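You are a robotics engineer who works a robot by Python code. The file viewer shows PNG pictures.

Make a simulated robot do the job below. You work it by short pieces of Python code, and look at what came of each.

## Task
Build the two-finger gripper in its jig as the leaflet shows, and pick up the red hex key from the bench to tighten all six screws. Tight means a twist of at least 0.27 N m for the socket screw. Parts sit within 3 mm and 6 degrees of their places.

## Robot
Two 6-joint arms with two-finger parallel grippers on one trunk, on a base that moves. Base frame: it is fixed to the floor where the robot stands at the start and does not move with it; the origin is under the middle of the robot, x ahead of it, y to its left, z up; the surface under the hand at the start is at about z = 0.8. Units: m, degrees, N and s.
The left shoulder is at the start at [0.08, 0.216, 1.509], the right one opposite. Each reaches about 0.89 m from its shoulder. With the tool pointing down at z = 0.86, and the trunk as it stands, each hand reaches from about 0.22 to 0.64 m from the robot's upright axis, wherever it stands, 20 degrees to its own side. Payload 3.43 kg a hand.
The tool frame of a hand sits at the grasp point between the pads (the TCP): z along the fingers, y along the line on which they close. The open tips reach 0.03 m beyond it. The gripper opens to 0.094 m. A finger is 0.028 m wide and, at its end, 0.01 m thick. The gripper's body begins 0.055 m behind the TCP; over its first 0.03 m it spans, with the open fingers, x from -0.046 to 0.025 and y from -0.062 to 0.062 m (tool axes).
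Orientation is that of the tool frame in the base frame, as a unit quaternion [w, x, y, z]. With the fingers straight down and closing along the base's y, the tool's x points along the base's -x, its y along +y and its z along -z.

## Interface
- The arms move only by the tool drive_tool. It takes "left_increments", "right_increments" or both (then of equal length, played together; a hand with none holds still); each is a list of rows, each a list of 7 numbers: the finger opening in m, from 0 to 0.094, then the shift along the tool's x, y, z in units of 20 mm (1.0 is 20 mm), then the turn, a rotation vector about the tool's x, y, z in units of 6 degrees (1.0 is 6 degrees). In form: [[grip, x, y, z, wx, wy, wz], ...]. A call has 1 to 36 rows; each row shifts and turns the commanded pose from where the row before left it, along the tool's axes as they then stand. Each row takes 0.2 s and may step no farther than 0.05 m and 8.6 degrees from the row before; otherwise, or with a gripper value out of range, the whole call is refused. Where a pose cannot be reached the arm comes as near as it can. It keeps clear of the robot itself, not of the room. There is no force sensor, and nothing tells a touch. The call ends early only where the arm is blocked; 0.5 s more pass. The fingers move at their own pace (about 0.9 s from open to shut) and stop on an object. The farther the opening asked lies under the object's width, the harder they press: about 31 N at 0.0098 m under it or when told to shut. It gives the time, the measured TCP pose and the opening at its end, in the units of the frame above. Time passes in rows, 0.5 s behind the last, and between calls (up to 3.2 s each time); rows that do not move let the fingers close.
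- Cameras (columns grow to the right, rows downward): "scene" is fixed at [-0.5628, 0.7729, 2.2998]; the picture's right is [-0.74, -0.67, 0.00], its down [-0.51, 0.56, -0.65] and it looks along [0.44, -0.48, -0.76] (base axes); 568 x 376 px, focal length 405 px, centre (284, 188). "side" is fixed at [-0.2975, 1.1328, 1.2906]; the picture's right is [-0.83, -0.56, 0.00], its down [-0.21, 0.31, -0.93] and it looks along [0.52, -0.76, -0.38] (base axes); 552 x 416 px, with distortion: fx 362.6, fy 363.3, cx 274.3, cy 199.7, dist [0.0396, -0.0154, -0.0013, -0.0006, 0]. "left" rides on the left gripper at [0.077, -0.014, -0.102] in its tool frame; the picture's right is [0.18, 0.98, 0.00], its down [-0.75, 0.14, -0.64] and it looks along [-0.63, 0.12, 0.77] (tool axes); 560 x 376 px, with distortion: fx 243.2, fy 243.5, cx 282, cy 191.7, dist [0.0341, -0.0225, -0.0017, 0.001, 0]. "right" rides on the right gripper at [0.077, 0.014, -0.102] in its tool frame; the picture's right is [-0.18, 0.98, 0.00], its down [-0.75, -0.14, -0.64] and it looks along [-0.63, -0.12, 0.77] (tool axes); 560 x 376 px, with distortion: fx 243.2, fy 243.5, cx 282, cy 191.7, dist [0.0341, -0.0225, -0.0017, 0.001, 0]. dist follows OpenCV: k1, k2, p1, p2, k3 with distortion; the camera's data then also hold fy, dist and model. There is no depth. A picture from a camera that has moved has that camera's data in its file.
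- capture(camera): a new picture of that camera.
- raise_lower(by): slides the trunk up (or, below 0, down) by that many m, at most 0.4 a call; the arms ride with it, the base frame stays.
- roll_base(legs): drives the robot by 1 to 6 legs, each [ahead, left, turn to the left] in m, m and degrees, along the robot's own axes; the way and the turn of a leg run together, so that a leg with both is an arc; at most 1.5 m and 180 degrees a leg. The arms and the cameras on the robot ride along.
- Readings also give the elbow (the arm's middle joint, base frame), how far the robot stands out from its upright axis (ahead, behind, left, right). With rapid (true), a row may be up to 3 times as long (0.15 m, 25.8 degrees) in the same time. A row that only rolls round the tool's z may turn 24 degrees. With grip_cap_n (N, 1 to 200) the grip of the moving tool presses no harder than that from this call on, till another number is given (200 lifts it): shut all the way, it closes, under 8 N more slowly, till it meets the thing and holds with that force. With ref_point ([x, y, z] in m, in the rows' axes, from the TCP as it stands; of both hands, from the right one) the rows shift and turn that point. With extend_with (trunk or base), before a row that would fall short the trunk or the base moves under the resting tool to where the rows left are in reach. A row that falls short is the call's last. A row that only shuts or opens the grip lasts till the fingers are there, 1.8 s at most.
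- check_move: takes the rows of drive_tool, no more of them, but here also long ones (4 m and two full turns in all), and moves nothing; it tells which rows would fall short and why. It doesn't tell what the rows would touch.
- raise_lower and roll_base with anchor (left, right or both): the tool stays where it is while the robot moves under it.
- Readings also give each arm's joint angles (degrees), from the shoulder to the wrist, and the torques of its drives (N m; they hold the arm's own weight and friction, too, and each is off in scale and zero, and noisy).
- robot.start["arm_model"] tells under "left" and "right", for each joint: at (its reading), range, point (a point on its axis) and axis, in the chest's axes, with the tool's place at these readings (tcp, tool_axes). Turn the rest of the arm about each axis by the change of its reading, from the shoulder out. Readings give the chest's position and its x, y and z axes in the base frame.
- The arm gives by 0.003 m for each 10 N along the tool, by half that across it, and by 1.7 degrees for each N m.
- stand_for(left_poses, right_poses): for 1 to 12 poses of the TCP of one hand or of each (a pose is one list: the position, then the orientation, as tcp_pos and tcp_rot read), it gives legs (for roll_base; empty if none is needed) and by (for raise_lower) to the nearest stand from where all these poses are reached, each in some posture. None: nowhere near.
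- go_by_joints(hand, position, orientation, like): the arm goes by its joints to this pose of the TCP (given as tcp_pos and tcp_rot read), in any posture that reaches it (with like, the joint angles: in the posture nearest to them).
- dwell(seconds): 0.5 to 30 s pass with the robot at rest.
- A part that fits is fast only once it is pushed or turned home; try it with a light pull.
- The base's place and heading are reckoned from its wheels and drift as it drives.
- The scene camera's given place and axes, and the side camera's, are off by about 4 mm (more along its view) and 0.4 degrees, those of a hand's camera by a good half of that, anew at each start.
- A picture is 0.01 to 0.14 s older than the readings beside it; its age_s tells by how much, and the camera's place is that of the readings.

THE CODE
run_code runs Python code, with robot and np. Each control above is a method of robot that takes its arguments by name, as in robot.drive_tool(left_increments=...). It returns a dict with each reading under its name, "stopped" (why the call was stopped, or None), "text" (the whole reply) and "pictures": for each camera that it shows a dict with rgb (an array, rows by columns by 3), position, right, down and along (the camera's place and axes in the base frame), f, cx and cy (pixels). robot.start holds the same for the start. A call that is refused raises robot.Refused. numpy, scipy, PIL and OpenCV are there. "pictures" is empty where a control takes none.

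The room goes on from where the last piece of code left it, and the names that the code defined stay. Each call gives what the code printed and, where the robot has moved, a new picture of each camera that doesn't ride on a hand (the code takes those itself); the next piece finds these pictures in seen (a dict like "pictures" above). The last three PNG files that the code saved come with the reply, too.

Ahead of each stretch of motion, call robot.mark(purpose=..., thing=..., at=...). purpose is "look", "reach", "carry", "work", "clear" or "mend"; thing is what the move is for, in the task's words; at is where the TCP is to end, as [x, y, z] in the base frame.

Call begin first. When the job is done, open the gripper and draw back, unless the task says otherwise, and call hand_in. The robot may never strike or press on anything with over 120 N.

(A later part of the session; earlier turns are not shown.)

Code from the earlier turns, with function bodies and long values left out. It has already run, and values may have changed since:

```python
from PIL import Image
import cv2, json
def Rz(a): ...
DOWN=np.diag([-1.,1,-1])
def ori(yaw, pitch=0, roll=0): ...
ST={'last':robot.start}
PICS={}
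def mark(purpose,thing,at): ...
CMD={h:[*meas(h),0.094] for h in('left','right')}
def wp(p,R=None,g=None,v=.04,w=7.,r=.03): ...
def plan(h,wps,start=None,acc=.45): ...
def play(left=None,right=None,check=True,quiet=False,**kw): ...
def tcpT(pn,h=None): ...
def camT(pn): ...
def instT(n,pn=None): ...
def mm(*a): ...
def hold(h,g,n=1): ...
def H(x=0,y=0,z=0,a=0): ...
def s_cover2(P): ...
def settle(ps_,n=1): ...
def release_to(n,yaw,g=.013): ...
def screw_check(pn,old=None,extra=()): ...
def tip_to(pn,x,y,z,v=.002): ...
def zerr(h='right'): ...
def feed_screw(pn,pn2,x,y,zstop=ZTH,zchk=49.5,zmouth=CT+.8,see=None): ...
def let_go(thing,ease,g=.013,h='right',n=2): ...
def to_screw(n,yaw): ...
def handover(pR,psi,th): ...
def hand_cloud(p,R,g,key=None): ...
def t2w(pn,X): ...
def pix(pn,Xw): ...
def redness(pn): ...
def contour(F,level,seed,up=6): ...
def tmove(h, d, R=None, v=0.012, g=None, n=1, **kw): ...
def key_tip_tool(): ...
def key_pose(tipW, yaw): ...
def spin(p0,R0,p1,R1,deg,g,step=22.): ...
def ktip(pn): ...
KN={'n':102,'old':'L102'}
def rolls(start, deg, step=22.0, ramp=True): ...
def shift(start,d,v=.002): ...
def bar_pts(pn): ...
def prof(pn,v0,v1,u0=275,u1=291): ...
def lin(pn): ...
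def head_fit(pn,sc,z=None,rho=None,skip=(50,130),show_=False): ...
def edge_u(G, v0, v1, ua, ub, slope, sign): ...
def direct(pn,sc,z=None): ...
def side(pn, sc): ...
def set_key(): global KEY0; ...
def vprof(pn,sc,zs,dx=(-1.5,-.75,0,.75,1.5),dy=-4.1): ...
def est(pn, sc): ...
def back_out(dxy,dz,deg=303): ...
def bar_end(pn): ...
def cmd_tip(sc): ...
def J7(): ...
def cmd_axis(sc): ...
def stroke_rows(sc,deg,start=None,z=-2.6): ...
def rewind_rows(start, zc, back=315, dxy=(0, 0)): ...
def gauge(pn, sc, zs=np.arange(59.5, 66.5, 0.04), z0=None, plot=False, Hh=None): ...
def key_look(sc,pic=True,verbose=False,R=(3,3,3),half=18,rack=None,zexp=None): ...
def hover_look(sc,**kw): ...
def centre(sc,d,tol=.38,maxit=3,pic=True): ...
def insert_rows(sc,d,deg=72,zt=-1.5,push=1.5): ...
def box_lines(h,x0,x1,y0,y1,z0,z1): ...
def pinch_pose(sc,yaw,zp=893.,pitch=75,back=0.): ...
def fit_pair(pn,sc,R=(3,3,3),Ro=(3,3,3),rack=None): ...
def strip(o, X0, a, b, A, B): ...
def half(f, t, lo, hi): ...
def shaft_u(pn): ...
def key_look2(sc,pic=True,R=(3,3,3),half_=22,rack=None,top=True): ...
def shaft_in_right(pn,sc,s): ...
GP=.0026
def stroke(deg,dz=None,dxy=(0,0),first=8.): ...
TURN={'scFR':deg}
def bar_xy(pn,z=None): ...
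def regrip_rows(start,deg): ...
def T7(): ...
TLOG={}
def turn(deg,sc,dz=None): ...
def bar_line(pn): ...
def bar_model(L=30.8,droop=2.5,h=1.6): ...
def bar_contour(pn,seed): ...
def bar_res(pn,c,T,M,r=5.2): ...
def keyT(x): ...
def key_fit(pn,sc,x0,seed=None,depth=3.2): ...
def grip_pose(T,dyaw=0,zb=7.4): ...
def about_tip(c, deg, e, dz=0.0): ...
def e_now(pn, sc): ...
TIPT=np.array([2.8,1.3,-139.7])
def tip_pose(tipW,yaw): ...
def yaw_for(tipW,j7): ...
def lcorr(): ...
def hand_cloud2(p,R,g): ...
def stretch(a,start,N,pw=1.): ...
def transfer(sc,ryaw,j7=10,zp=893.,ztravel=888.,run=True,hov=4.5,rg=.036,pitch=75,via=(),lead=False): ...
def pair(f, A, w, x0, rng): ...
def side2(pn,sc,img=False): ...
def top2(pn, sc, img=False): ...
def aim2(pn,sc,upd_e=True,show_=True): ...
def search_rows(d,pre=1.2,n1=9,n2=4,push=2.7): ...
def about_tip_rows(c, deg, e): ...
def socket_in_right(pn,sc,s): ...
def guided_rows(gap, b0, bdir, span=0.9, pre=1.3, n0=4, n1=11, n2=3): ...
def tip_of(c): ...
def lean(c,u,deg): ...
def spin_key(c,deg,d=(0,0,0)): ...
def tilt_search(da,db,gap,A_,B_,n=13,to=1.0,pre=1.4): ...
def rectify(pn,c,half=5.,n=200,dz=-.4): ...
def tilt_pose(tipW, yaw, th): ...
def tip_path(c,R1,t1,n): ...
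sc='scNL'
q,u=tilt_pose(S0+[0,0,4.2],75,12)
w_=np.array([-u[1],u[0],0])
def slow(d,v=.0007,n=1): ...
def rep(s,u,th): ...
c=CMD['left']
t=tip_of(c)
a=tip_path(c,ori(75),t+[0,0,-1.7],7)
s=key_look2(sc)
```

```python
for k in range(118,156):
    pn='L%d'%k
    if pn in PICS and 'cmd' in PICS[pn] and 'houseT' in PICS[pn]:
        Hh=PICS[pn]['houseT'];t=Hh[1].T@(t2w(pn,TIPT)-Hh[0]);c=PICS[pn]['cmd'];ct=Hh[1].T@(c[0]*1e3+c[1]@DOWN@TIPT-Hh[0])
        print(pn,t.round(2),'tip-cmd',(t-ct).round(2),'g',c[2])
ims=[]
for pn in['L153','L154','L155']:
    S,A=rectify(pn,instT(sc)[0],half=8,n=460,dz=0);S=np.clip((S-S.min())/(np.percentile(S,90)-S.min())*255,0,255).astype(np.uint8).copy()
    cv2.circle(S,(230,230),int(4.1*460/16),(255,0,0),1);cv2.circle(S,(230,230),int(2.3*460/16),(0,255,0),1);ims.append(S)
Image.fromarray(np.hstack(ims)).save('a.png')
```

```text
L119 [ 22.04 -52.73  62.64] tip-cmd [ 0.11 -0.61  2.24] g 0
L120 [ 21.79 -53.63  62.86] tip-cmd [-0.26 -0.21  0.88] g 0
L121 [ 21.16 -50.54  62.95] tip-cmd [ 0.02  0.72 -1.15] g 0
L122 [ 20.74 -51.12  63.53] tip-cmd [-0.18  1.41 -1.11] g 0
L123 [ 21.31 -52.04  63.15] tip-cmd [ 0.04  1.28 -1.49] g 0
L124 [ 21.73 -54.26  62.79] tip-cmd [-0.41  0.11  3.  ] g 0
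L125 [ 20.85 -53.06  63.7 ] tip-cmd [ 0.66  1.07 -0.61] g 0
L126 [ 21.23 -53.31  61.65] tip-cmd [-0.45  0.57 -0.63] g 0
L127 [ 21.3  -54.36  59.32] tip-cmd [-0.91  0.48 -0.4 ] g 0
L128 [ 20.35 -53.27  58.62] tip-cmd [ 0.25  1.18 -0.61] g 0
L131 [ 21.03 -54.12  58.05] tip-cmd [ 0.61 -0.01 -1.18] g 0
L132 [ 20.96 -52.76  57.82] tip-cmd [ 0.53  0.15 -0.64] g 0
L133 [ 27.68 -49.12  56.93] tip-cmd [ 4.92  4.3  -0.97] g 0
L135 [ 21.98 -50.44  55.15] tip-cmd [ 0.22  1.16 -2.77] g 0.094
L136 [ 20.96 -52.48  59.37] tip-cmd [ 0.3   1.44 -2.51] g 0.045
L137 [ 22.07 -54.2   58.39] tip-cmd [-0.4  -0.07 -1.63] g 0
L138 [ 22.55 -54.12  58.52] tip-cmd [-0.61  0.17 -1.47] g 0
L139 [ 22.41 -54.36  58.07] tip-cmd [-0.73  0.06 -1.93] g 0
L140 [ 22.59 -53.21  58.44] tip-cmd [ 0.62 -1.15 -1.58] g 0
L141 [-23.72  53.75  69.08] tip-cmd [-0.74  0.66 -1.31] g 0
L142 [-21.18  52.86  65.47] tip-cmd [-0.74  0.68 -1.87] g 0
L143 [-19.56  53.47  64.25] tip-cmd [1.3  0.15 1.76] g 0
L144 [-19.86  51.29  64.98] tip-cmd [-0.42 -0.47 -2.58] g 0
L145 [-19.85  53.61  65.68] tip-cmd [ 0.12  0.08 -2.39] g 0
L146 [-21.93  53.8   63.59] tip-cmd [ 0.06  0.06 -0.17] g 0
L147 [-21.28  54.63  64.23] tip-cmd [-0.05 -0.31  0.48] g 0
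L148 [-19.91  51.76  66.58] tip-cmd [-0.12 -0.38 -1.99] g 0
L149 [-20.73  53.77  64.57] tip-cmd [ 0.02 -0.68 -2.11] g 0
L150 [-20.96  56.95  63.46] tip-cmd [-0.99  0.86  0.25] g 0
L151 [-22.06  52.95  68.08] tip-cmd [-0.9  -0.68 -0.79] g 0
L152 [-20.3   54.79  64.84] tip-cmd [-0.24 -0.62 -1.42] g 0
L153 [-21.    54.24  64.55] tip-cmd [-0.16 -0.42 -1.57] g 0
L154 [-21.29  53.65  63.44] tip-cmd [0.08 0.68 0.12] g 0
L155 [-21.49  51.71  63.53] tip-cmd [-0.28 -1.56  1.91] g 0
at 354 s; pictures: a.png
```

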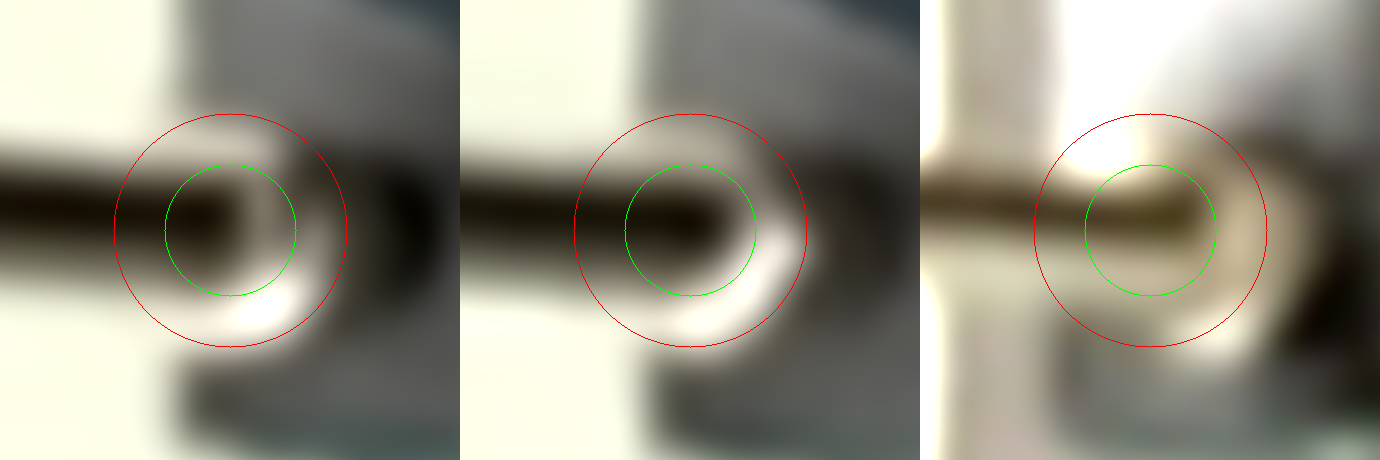

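```python
for scn in['scFR','scNL','scFL','scNR']:
    X=instT(scn)[0];L=[]
    for pn in PICS:
        try:
            cpos=camT(pn)[0];d=np.linalg.norm(X-cpos);uv=pix(pn,X)[0]
        except Exception as e:continue
        el=np.degrees(np.arcsin((cpos[2]-X[2])/d))
        if d<200 and 5<uv[0]<555 and 5<uv[1]<370 and el>25:L.append((pn,int(d),int(el),tuple(uv.astype(int))))
    print(scn,[(a,b,c) for a,b,c,_ in L][-28:])
print(list(PICS)[-150:])
```

```text
scFR [('R39', 143, 63), ('R42', 158, 63), ('R43', 155, 62), ('R44', 153, 62), ('R45', 146, 61), ('R46', 146, 61), ('R47', 152, 61), ('R48', 156, 62), ('R49', 151, 62), ('R50', 143, 60), ('R51', 144, 60), ('R52', 157, 63), ('R53', 154, 63), ('R54', 147, 61), ('R55', 149, 61), ('L65', 198, 46), ('L66', 190, 46), ('L67', 191, 46), ('L68', 189, 45), ('L69', 184, 44), ('L70', 179, 42), ('R83', 192, 42), ('R86', 161, 63), ('R87', 149, 61), ('R90', 155, 69), ('R91', 153, 69), ('R92', 145, 69), ('R93', 141, 68)]
scNL [('L24', 142, 52), ('L25', 139, 51), ('L26', 142, 52), ('L27', 137, 50), ('L28', 139, 51), ('L31', 146, 69), ('L32', 139, 68), ('L33', 132, 67), ('R58', 157, 63), ('R59', 152, 62), ('R60', 148, 61), ('R61', 144, 60), ('L65', 143, 79), ('L66', 136, 81), ('L67', 137, 80), ('L68', 133, 80), ('L69', 127, 80), ('L70', 119, 79), ('R74', 161, 63), ('R75', 158, 62), ('R76', 150, 61), ('R77', 146, 60), ('R78', 147, 60), ('R81', 148, 77), ('R82', 143, 76), ('R83', 131, 75), ('R86', 170, 56), ('R87', 160, 53)]
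scFL [('L24', 163, 44), ('L25', 160, 42), ('L26', 162, 44), ('L27', 158, 41), ('L28', 160, 42), ('L31', 150, 65), ('L32', 143, 64), ('L33', 136, 63), ('R58', 161, 60), ('R59', 156, 59), ('R60', 152, 58), ('R61', 148, 57), ('L65', 147, 72), ('L66', 140, 73), ('L67', 141, 73), ('L68', 137, 72), ('L69', 131, 71), ('L70', 124, 70), ('R74', 160, 63), ('R75', 157, 63), ('R76', 149, 61), ('R77', 146, 60), ('R78', 146, 60), ('R81', 161, 63), ('R82', 157, 62), ('R83', 146, 60), ('R86', 181, 51), ('R87', 172, 48)]
scNR [('R44', 154, 58), ('R45', 148, 57), ('R46', 148, 57), ('R47', 154, 58), ('R48', 157, 59), ('R49', 153, 59), ('R50', 144, 56), ('R51', 145, 57), ('R52', 158, 59), ('R53', 155, 59), ('R54', 149, 57), ('R55', 150, 58), ('L65', 193, 46), ('L66', 184, 46), ('L67', 185, 46), ('L68', 183, 45), ('L69', 179, 44), ('L70', 173, 42), ('R81', 191, 48), ('R82', 188, 48), ('R83', 178, 45), ('R86', 145, 76), ('R87', 132, 76), ('R90', 160, 62), ('R91', 157, 62), ('R92', 150, 61), ('R93', 146, 60), ('R97', 138, 58)]
['R79', 'L79', 'R80', 'R81', 'R81o', 'R82', 'R82o', 'R83', 'R83o', 'R84', 'L84', 'R85', 'R86', 'R86o', 'R87', 'R87o', 'R88', 'L88', 'R89', 'R90', 'R90o', 'R91', 'R91o', 'R92', 'R92o', 'R93', 'R93o', 'R94', 'L94', 'R95', 'R96', 'R97', 'L97', 'L98', 'L98o', 'L99', 'L99o', 'L100', 'L100o', 'L101', 'L101o', 'L102', 'L102o', 'L103', 'L103o', 'L104', 'L104o', 'L105', 'L105o', 'L106', 'L106o', 'L107', 'L107o', 'L108', 'L108o', 'L109', 'L109o', 'L110', 'L110o', 'L111', 'L111o', 'L112', 'L112o', 'L113', 'L113o', 'L114', 'L114o', 'L115', 'L115o', 'L116', 'L116o', 'L117', 'L117o', 'L118', 'L118o', 'L119', 'L119o', 'L120', 'L120o', 'L121', 'L121o', 'L122', 'L122o', 'L123', 'L123o', 'L124', 'L124o', 'S124', 'L125', 'L125o', 'L126', 'L126o', 'L127', 'L127o', 'L128', 'L128o', 'L129', 'L129o',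 'L130', 'L130o', 'L131', 'L131o', 'L132', 'L132o', 'L133', 'L133o', 'L134', 'L134o', 'L135', 'L135o', 'L136', 'L136o', 'L137', 'L137o', 'L138', 'L138o', 'L139', 'L139o', 'L140', 'L140o', 'L141', 'L141o', 'L142', 'L142o', 'L143', 'L143o', 'L144', 'L144o', 'L145', 'L145o', 'L146', 'L146o', 'L147', 'L147o', 'L148', 'L148o', 'L149', 'L149o', 'L150', 'L150o', 'L151', 'L151o', 'L152', 'L152o', 'L153', 'L153o', 'L154', 'L154o', 'L155', 'L155o']
at 354 s; pictures: none, as the robot has not moved
```

```python
def sock_img(pn,scn,n=270,half=5.5):
    c=instT(scn)[0].copy();c[2]=H(0,0,64.7)[0][2]
    S,A=rectify(pn,c,half=half,n=n,dz=-.2);g=S.mean(2);lo,hi=np.percentile(g,[3,99]);im=np.clip((S-lo)/(hi-lo),0,1)**.8*255;im=im.astype(np.uint8).copy()
    cv2.putText(im,pn+' '+scn[2:],(3,14),0,.5,(255,255,0),1);return im
rows=[[('R81','scNL'),('R82','scNL'),('R83','scNL'),('R86','scNL'),('R87','scNL')],[('R81','scFL'),('R82','scFL'),('R83','scFL'),('R86','scFL'),('R87','scFL')],[('R90','scNR'),('R91','scNR'),('R92','scNR'),('R93','scNR'),('R97','scNR')]]
Image.fromarray(np.vstack([np.hstack([sock_img(*x) for x in r]) for r in rows])).save('a.png')
for pn in ['R73','R74','R76','R78','R80','R81','R83','R85','R86','R87','R89','R90','R93']:
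    T=tcpT(pn);print(pn,T[0].round(0),np.degrees(np.arctan2(-T[1][1,0],-T[1][0,0])).round(1))
```

```text
R73 [ 565. -153.  850.] 60.2
R74 [367.  62. 913.] 120.2
R76 [368.  62. 901.] 120.1
R78 [367.  62. 897.] 120.1
R80 [ 566. -189.  850.] 45.1
R81 [419.  57. 913.] 0.3
R83 [418.  56. 897.] 0.4
R85 [ 568. -228.  850.] 0.2
R86 [419. -49. 911.] 0.8
R87 [421. -51. 898.] 0.8
R89 [ 566. -269.  850.] -44.8
R90 [369. -56. 911.] -119.1
R93 [368. -58. 897.] -119.3
at 354 s; pictures: a.png
```

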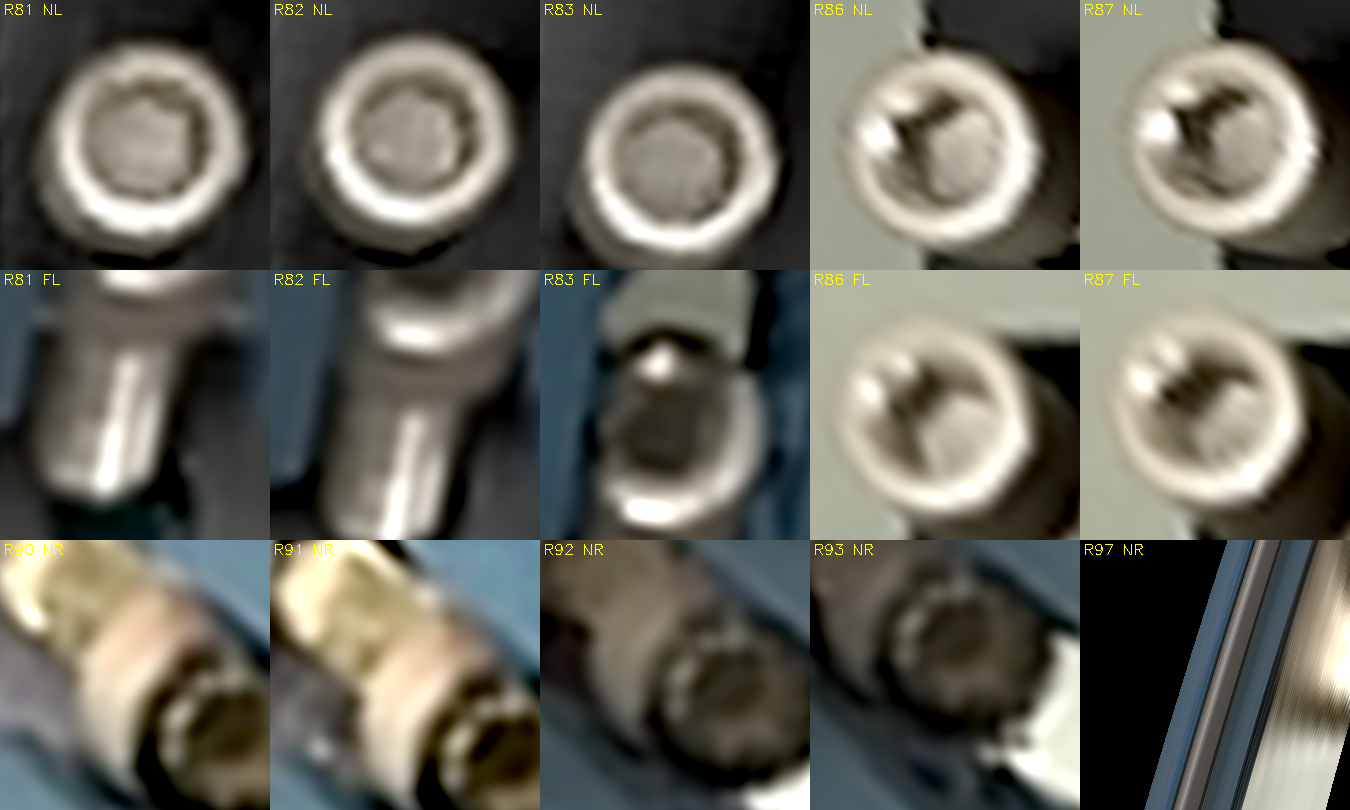

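```python
c=CMD['left'];a=[spin_key(c,7,u*-.5+[0,0,.4])];a.append(spin_key(a[-1],7,u*-.2))
play(left=settle(a),quiet=True);s=key_look2(sc);rep(s,u,0)
```

```text
L156 direct [-0.33 -1.76 -1.46] side {'dx': 0.04, 'xh': -0.25, 'wh': 8.1, 'ws': 4.0, 'top': 64.64, 'gap': nan} tip-cmd [-0.45 -1.78  1.16] cmdtip [-0.26  0.48 -2.62] J7 90.7 T [ 5.02  4.12 -0.04] w 0.0156 0.0339
along 1.43 lat(fit) -0.35 lat(side) -0.38 z -1.46
at 354 s; pictures: scene, side, a.png
```

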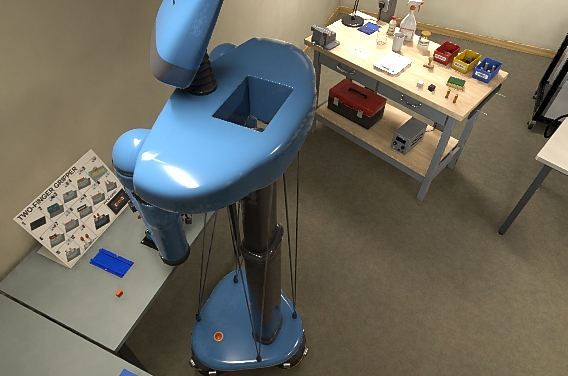

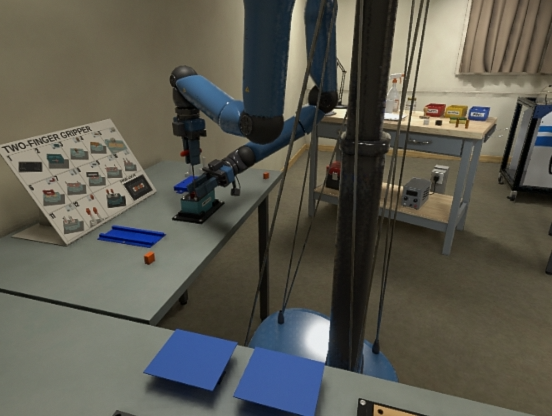

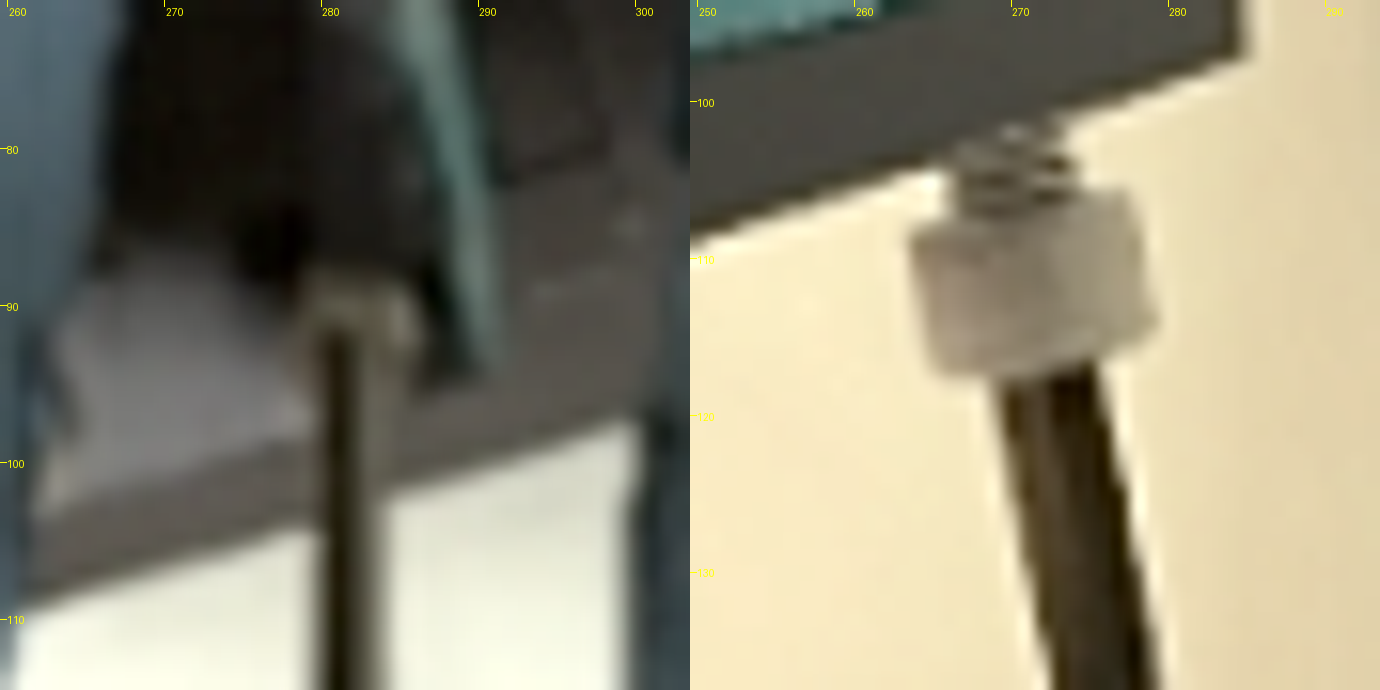

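```python
c=CMD['left'];a=[spin_key(c,7,u*-.3+[0,0,-.1])];a.append(spin_key(a[-1],7,u*-.2+[0,0,-.1]))
play(left=settle(a),quiet=True);s=key_look2(sc);rep(s,u,0)
```

```text
L157 direct [-0.91 -1.33 -2.79] side {'dx': 0.05, 'xh': -0.3, 'wh': 8.1, 'ws': 4.2, 'top': 64.59, 'gap': nan} tip-cmd [-0.81 -1.45 -0.02] cmdtip [-0.33  0.83 -2.77] J7 76.7 T [ 4.82  4.27 -0.05] w 0.0156 0.0339
along 0.89 lat(fit) -0.95 lat(side) -0.22 z -2.79
at 355 s; pictures: scene, side, a.png
```

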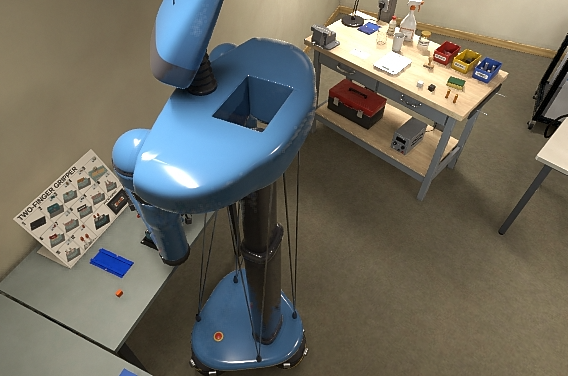

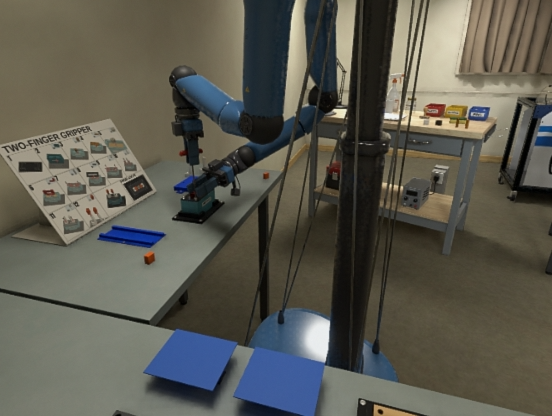

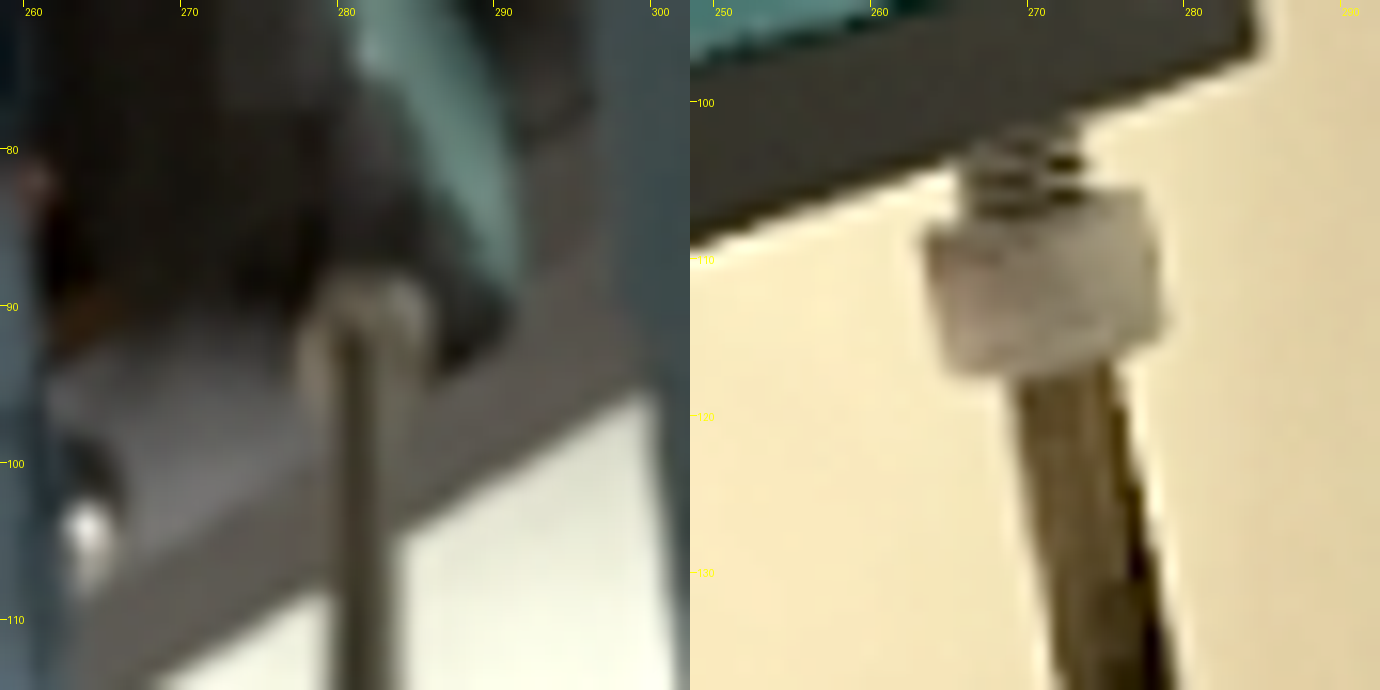

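```python
print(GP,socket_in_right('L157',sc,s),TLOG.get('scFR'))
TURN[sc]=0;mark('work','socket screw near left',CMD['left'][0])
deg=J7()+170.5;a=stroke(deg,dz=-.5,dxy=(1.6,1.1));b=hold('right',GP,len(a))
play(left=a,right=b,quiet=True);TURN[sc]+=deg;KN['obs_same']=False;s=key_look2(sc);rep(s,u,0);print(TURN[sc])
```

```text
0.0026 [ 4.0702  0.4125 22.7397] [(708, 69.0, -4.43, 0.0523, np.float64(-8.49))]
L158 direct [ 1.04  0.23 -2.65] side {'dx': -0.04, 'xh': -0.25, 'wh': 8.1, 'ws': 4.2, 'top': 64.13, 'gap': nan} tip-cmd [ 1.67 -2.1   0.17] cmdtip [-0.64  2.33 -2.82] J7 -171.0 T [ 4.57  6.04 -0.03] w 0.0156 0.004
along -0.49 lat(fit) 0.94 lat(side) 0.11 z -2.65
247.2
at 358 s; pictures: scene, side, a.png
```

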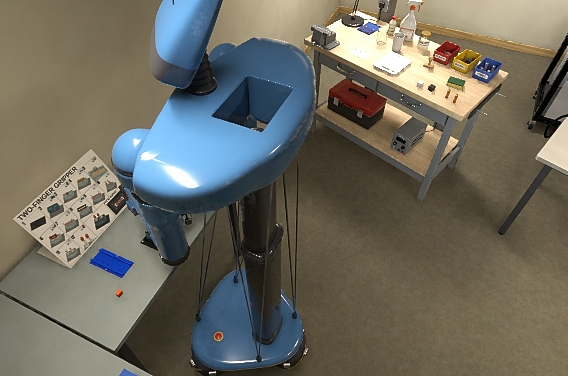

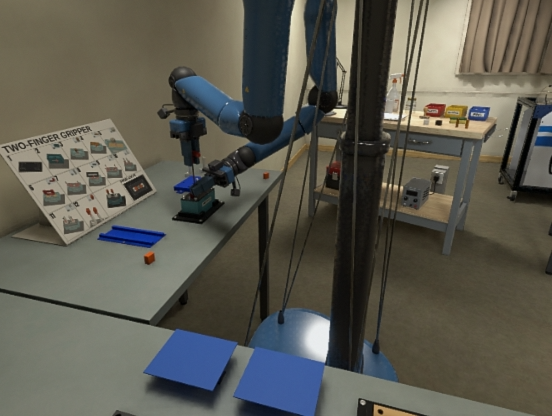

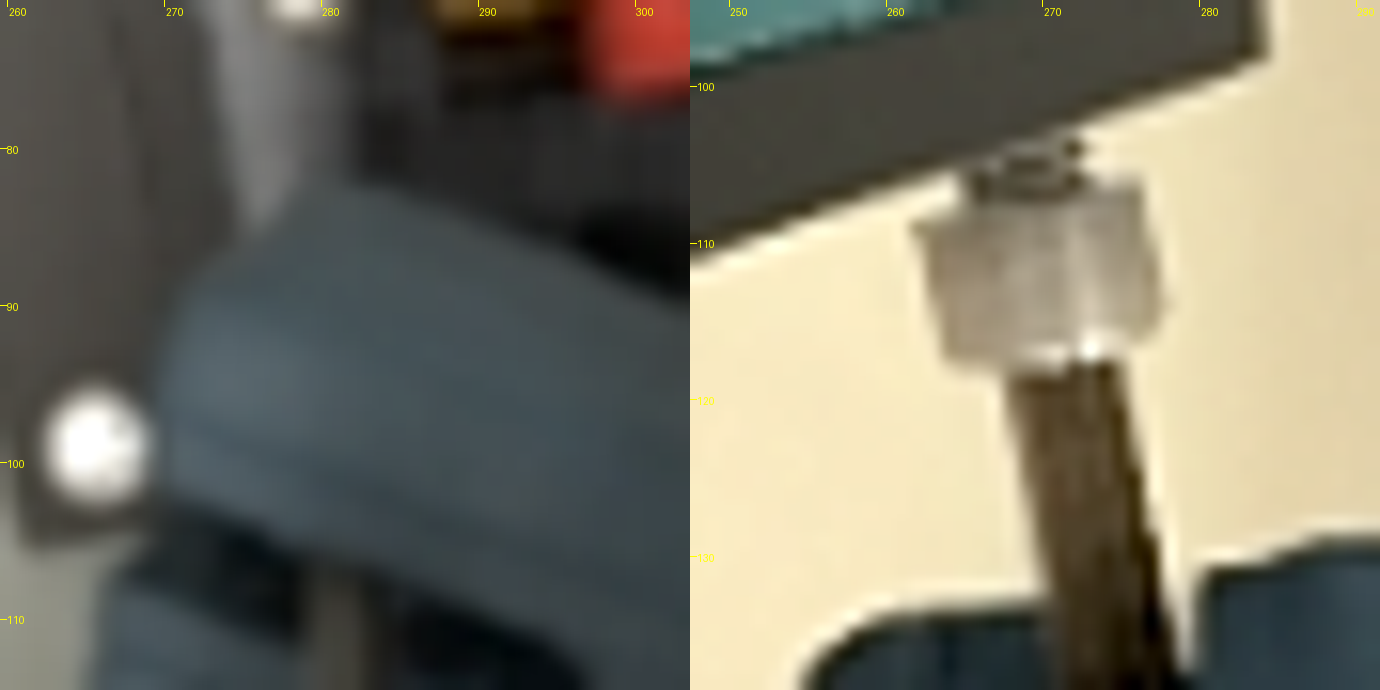

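```python
def cycle(sc,deg=None,pre=None,**kw):
    c=CMD['left'];a=[]
    if pre is not None:c=[c[0]+mm(np.array(pre,float)),c[1],c[2]];a=[c]
    rw=170.5-J7();play(left=a+regrip_rows(c,rw),quiet=True,**kw);TURN[sc]+=360-rw
    w=ST['last']['left_gripper_width'];print('regrip w',w,'T7',T7(),'J7',J7());assert w<.0175
    if deg!=0:turn(J7()+170.5 if deg is None else deg,sc)
cycle(sc,pre=(0,-.5,1.0));s=key_look2(sc);print(TURN[sc])
```

```text
regrip w 0.0156 T7 -0.02 J7 170.8
(607, -170.6, -0.04, 0.0156, np.float64(-0.12))
L159 direct [-0.74  0.98 -3.39] side {'dx': -0.04, 'xh': -0.15, 'wh': 8.2, 'ws': 4.2, 'top': 63.35, 'gap': nan} tip-cmd [-0.18 -0.88 -1.6 ] cmdtip [-0.57  1.86 -1.79] J7 -170.6 T [ 7.49  7.45 -0.04] w 0.0156 0.0042
607.0
at 368 s; pictures: scene, side, a.png
```

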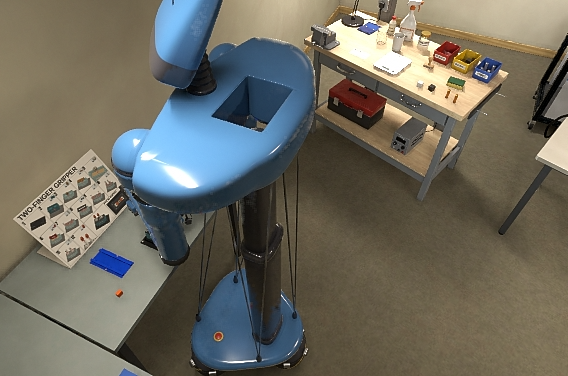

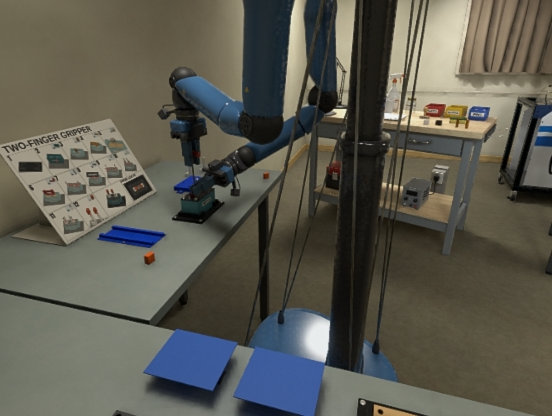

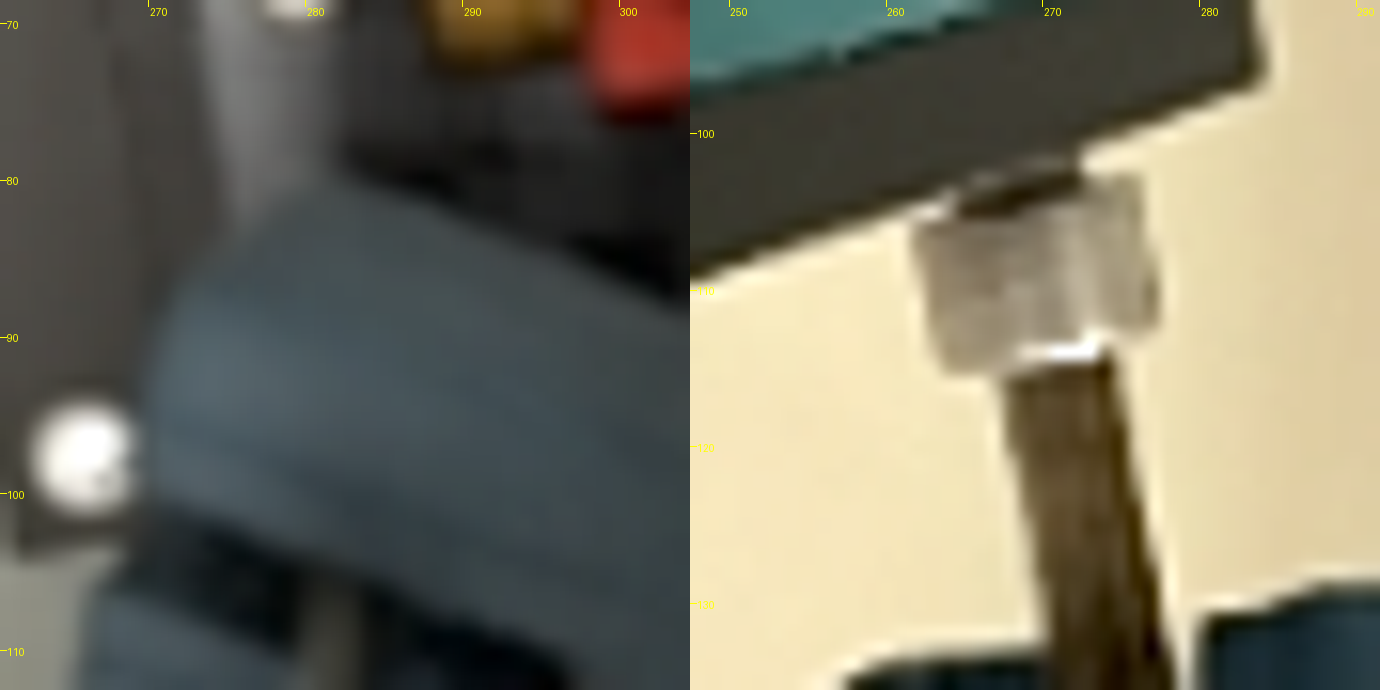

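```python
cycle(sc);s=key_look2(sc);print(TURN[sc])
```

```text
regrip w 0.0157 T7 -0.01 J7 170.7
(967, -170.8, -0.09, 0.0156, np.float64(0.12))
L160 direct [-1.05  1.09 -3.32] side {'dx': 0.04, 'xh': -0.25, 'wh': 8.2, 'ws': 4.2, 'top': 62.42, 'gap': nan} tip-cmd [-0.49 -0.65 -1.67] cmdtip [-0.57  1.73 -1.65] J7 -170.8 T [ 7.64  7.82 -0.09] w 0.0156 0.004
967.0999999999999
at 377 s; pictures: scene, side, a.png
```

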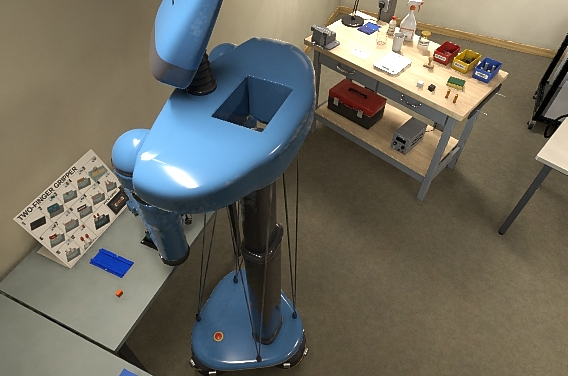

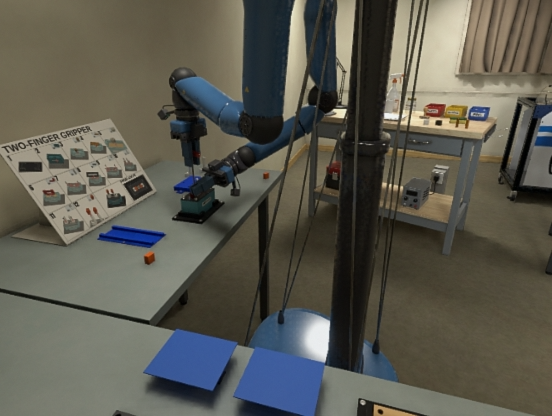

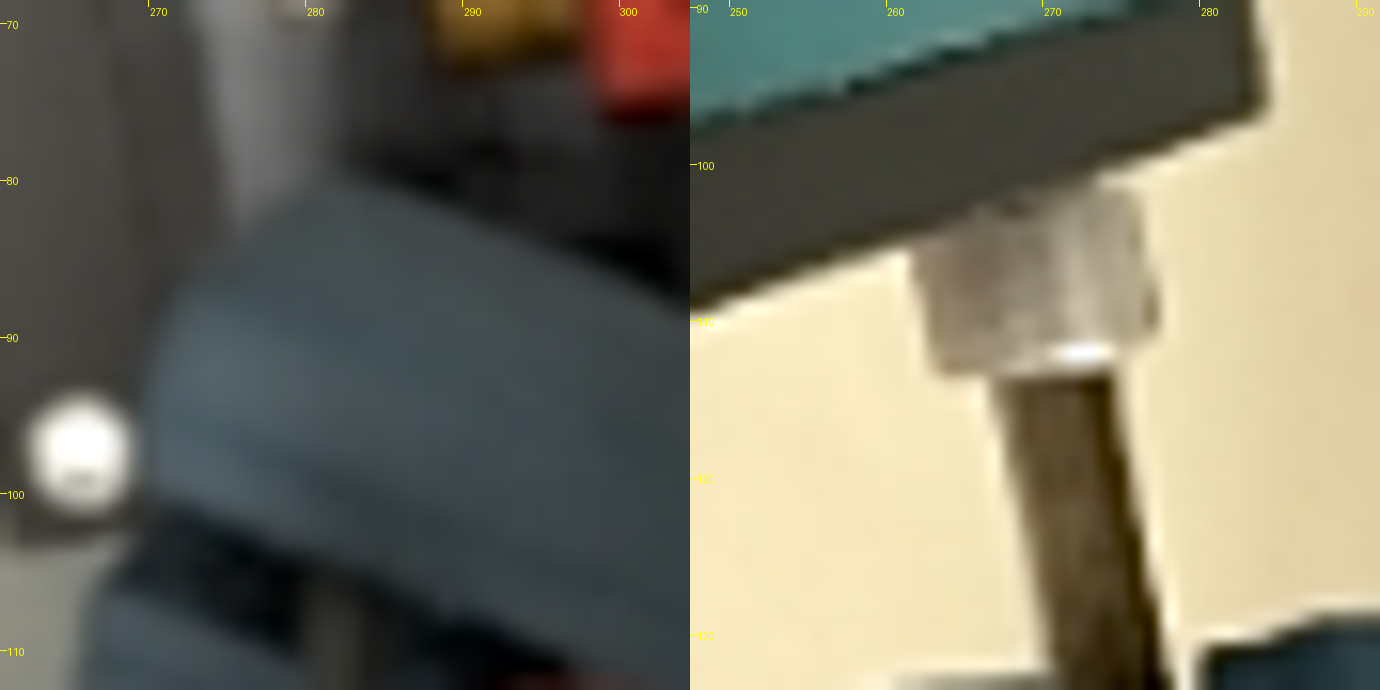

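```python
cycle(sc,deg=190,grip_cap_n=24);s=key_look2(sc);print(TURN[sc])
```

```text
regrip w 0.0161 T7 -0.01 J7 170.8
(1176, -19.2, -0.04, 0.0158, np.float64(-0.25))
L161 direct [ 1.77 -0.57 -3.19] side {'dx': -0.04, 'xh': -0.1, 'wh': 8.1, 'ws': 4.3, 'top': 62.05, 'gap': nan} tip-cmd [ 0.2  -0.57 -1.53] cmdtip [ 1.57  0.02 -1.67] J7 -19.2 T [ 5.48  6.57 -0.04] w 0.0158 0.004
1175.8
at 387 s; pictures: scene, side, a.png
```

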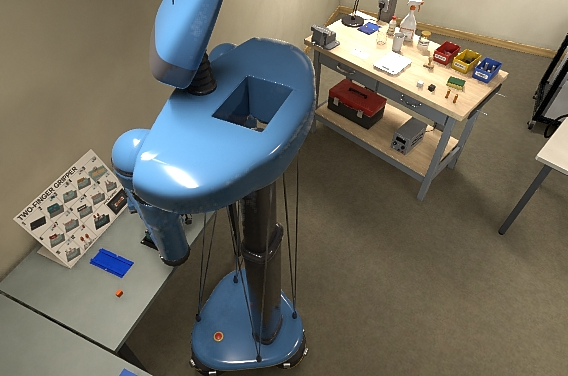

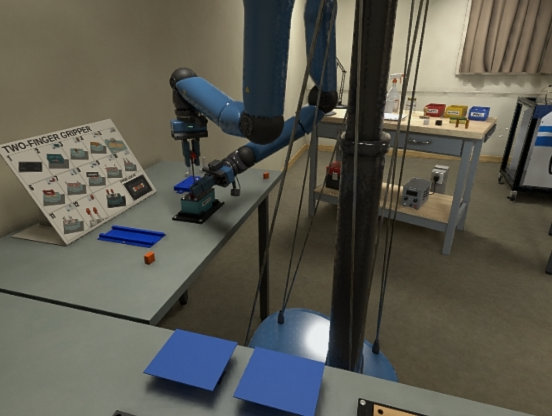

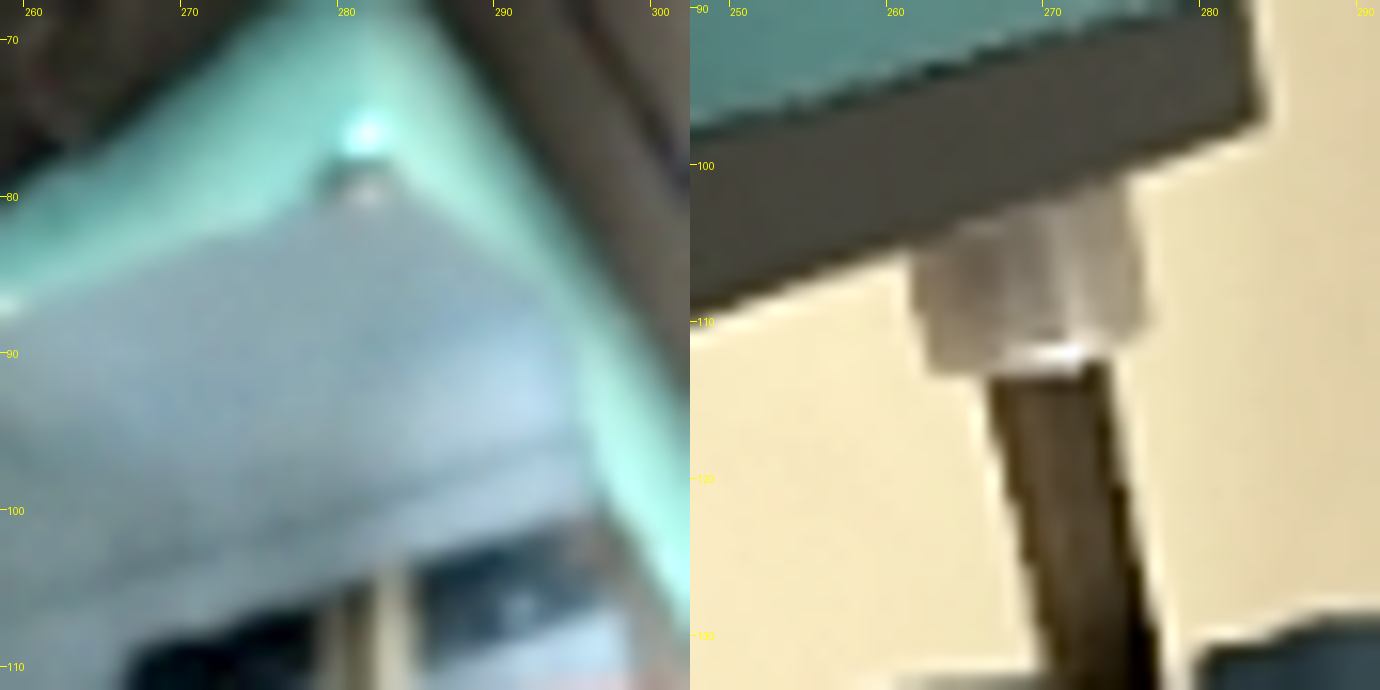

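```python
def creep(sc,step=21.6,lim=.16,nmax=20):
    for i in range(nmax):
        d=min(step,J7()+171)
        if d<6:return False
        t=turn(d,sc)
        if t>lim or ST['last']['left_gripper_width']>.0172:return True
    return False
print(creep(sc));s=key_look2(sc)
```

```text
(1197, -40.8, -0.04, 0.0158, np.float64(-0.24))
(1219, -62.4, -0.07, 0.0158, np.float64(-0.31))
(1241, -83.9, -0.05, 0.0158, np.float64(-0.31))
(1262, -105.7, -0.03, 0.0158, np.float64(-0.17))
(1284, -127.2, -0.02, 0.0158, np.float64(-0.32))
(1305, -149.0, -0.01, 0.0158, np.float64(-0.15))
(1327, -170.3, -0.1, 0.0158, np.float64(-0.47))
False
L162 direct [-0.73  1.14 -2.74] side {'dx': 0.1, 'xh': -0.25, 'wh': 8.1, 'ws': 4.2, 'top': 61.65, 'gap': 0.75} tip-cmd [-0.08 -0.29 -1.46] cmdtip [-0.67  1.42 -1.28] J7 -170.3 T [ 7.67  8.27 -0.1 ] w 0.0158 0.0039
at 392 s; pictures: scene, side, a.png
```

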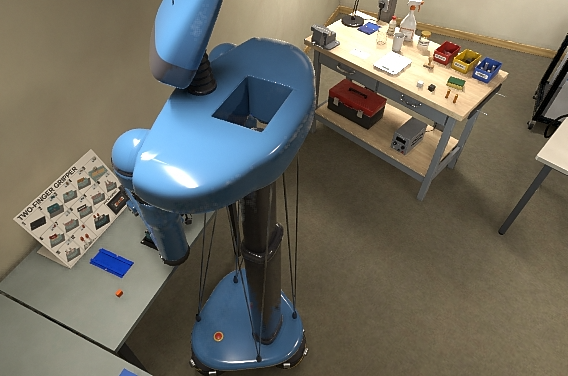

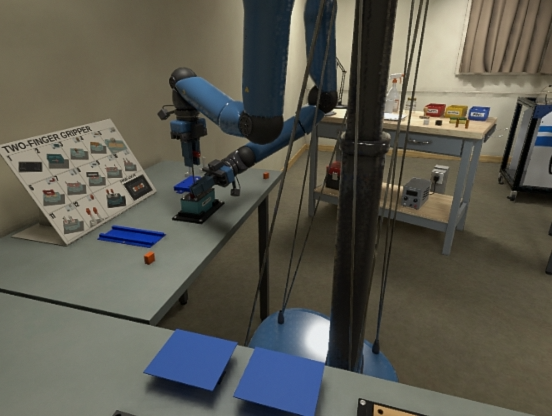

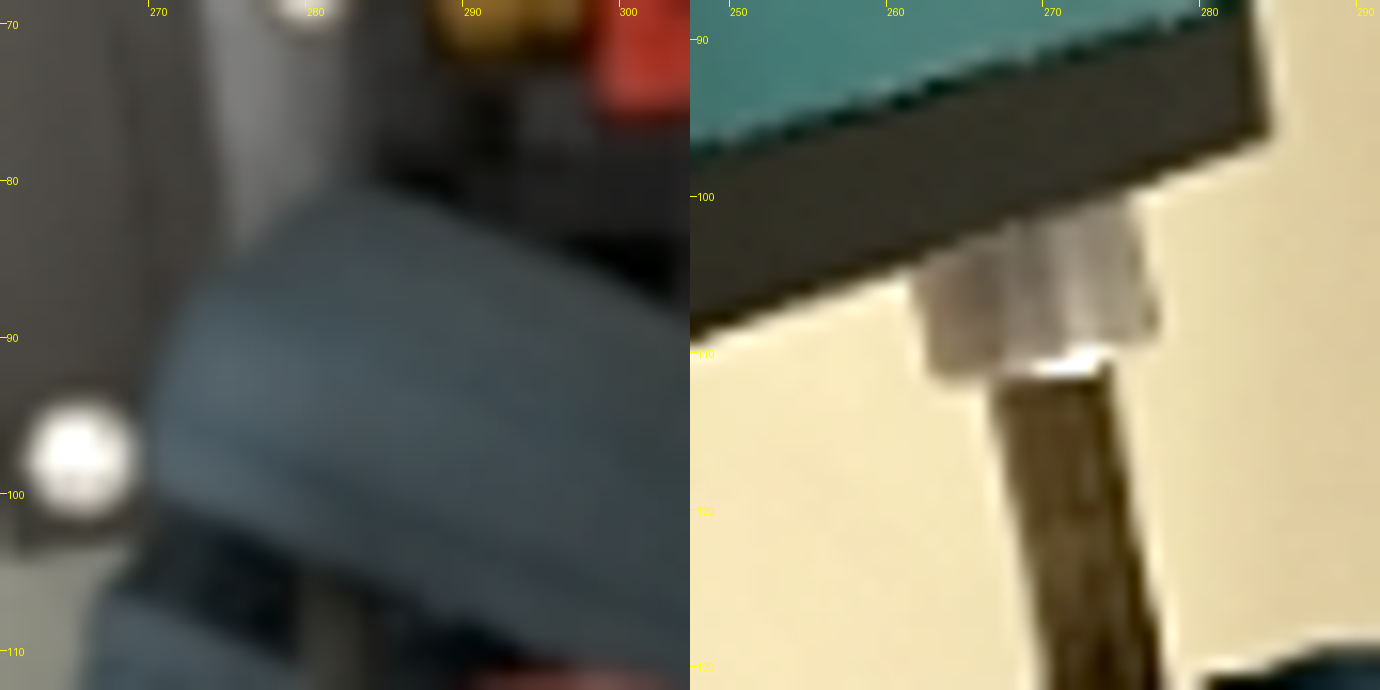

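```python
cycle(sc,deg=0,pre=(0,0,-.8))
if -T7()<.16:print(creep(sc,nmax=14))
s=key_look2(sc)
```

```text
regrip w 0.0156 T7 -0.01 J7 170.3
(1368, 149.3, -0.38, 0.0157, np.float64(-0.79))
True
L163 direct [-0.91  1.93 -4.62] side {'dx': 0.06, 'xh': -0.15, 'wh': 8.0, 'ws': 3.9, 'top': 61.57, 'gap': nan} tip-cmd [-0.93 -0.04 -2.6 ] cmdtip [ 0.    1.97 -2.02] J7 149.3 T [ 8.91  7.68 -0.38] w 0.0157 0.0039
at 401 s; pictures: scene, side, a.png
```

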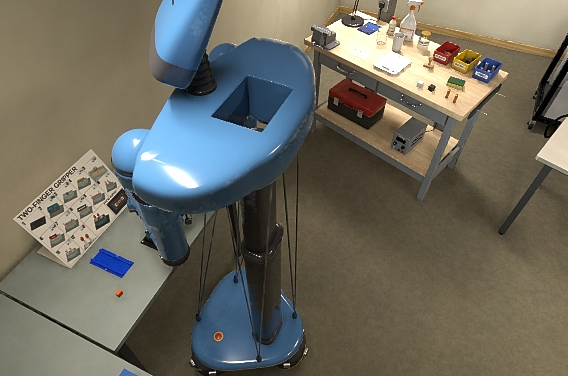

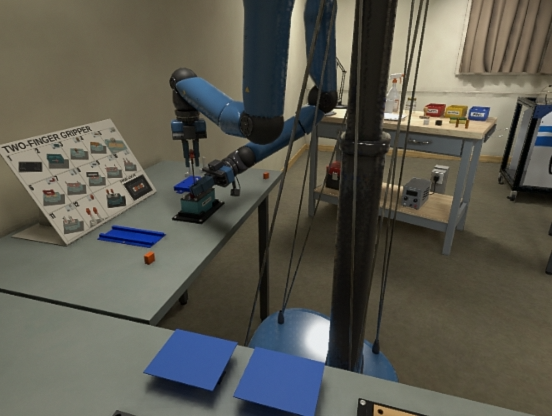

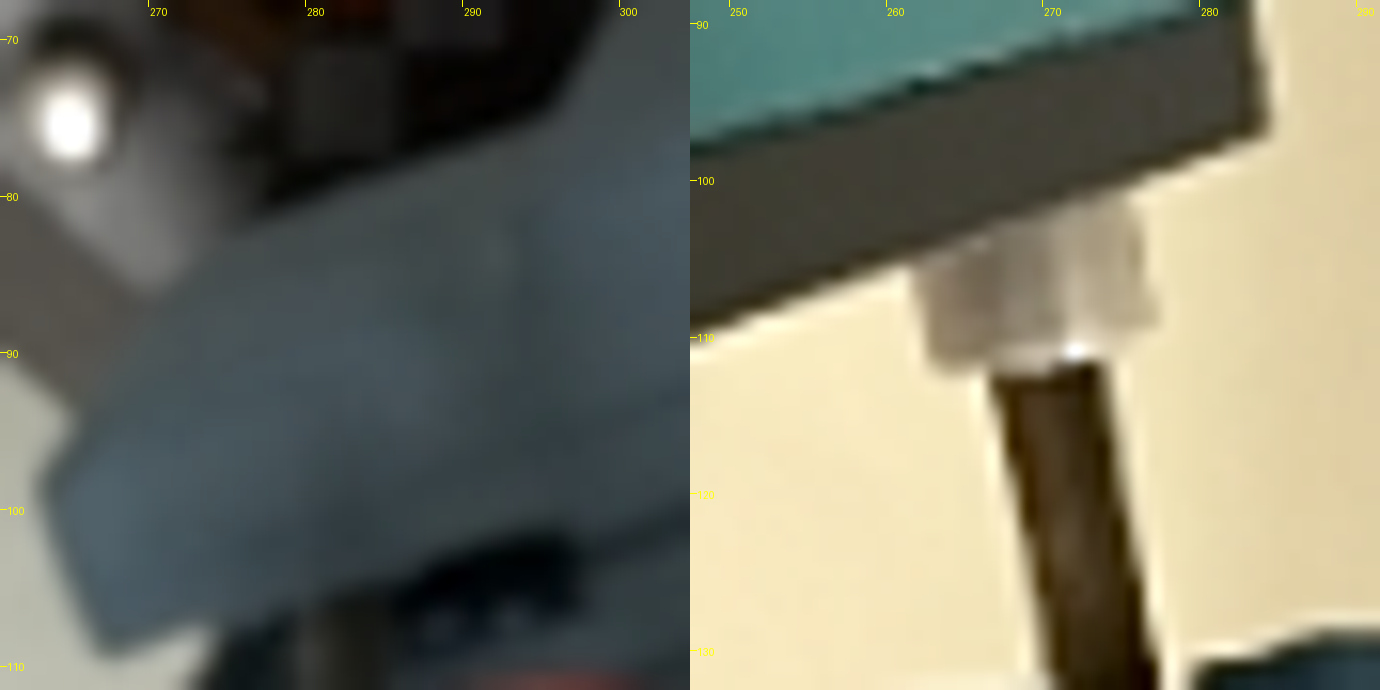

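```python
t=turn(6,sc)
if t<.5:t=turn(6,sc)
```

```text
(1374, 143.5, -0.49, 0.0157, np.float64(-1.05))
(1380, 138.1, -0.78, 0.0177, np.float64(-1.61))
at 402 s; pictures: scene, side
```

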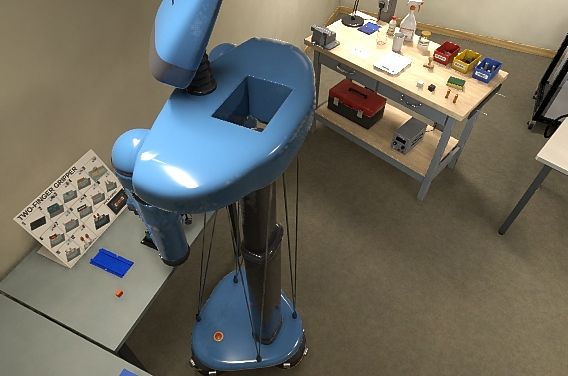

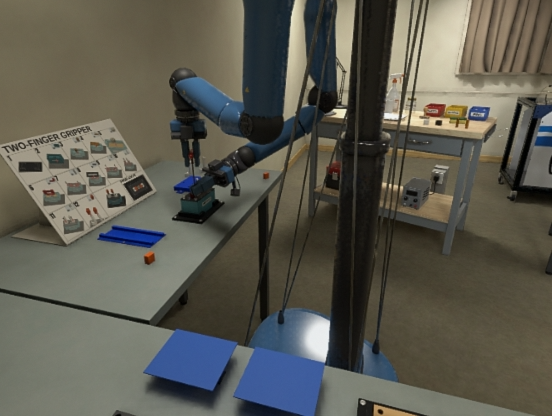

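```python
c=CMD['left'];mark('clear','socket screw near left',c[0])
a=[[c[0],c[1]@Rz(-10),0]]*2;play(left=a,right=hold('right',.034,2),quiet=True,grip_cap_n=200);TURN[sc]-=10
KN['obs_same']=False;s=key_look2(sc)
```

```text
L164 direct [ 0.37  0.92 -3.61] side {'dx': 0.2, 'xh': -0.25, 'wh': 8.1, 'ws': 3.8, 'top': 61.67, 'gap': nan} tip-cmd [-0.96 -0.06 -1.52] cmdtip [ 0.1   1.75 -2.1 ] J7 146.6 T [ 7.08  7.25 -0.02] w 0.0157 0.0339
at 403 s; pictures: scene, side, a.png
```

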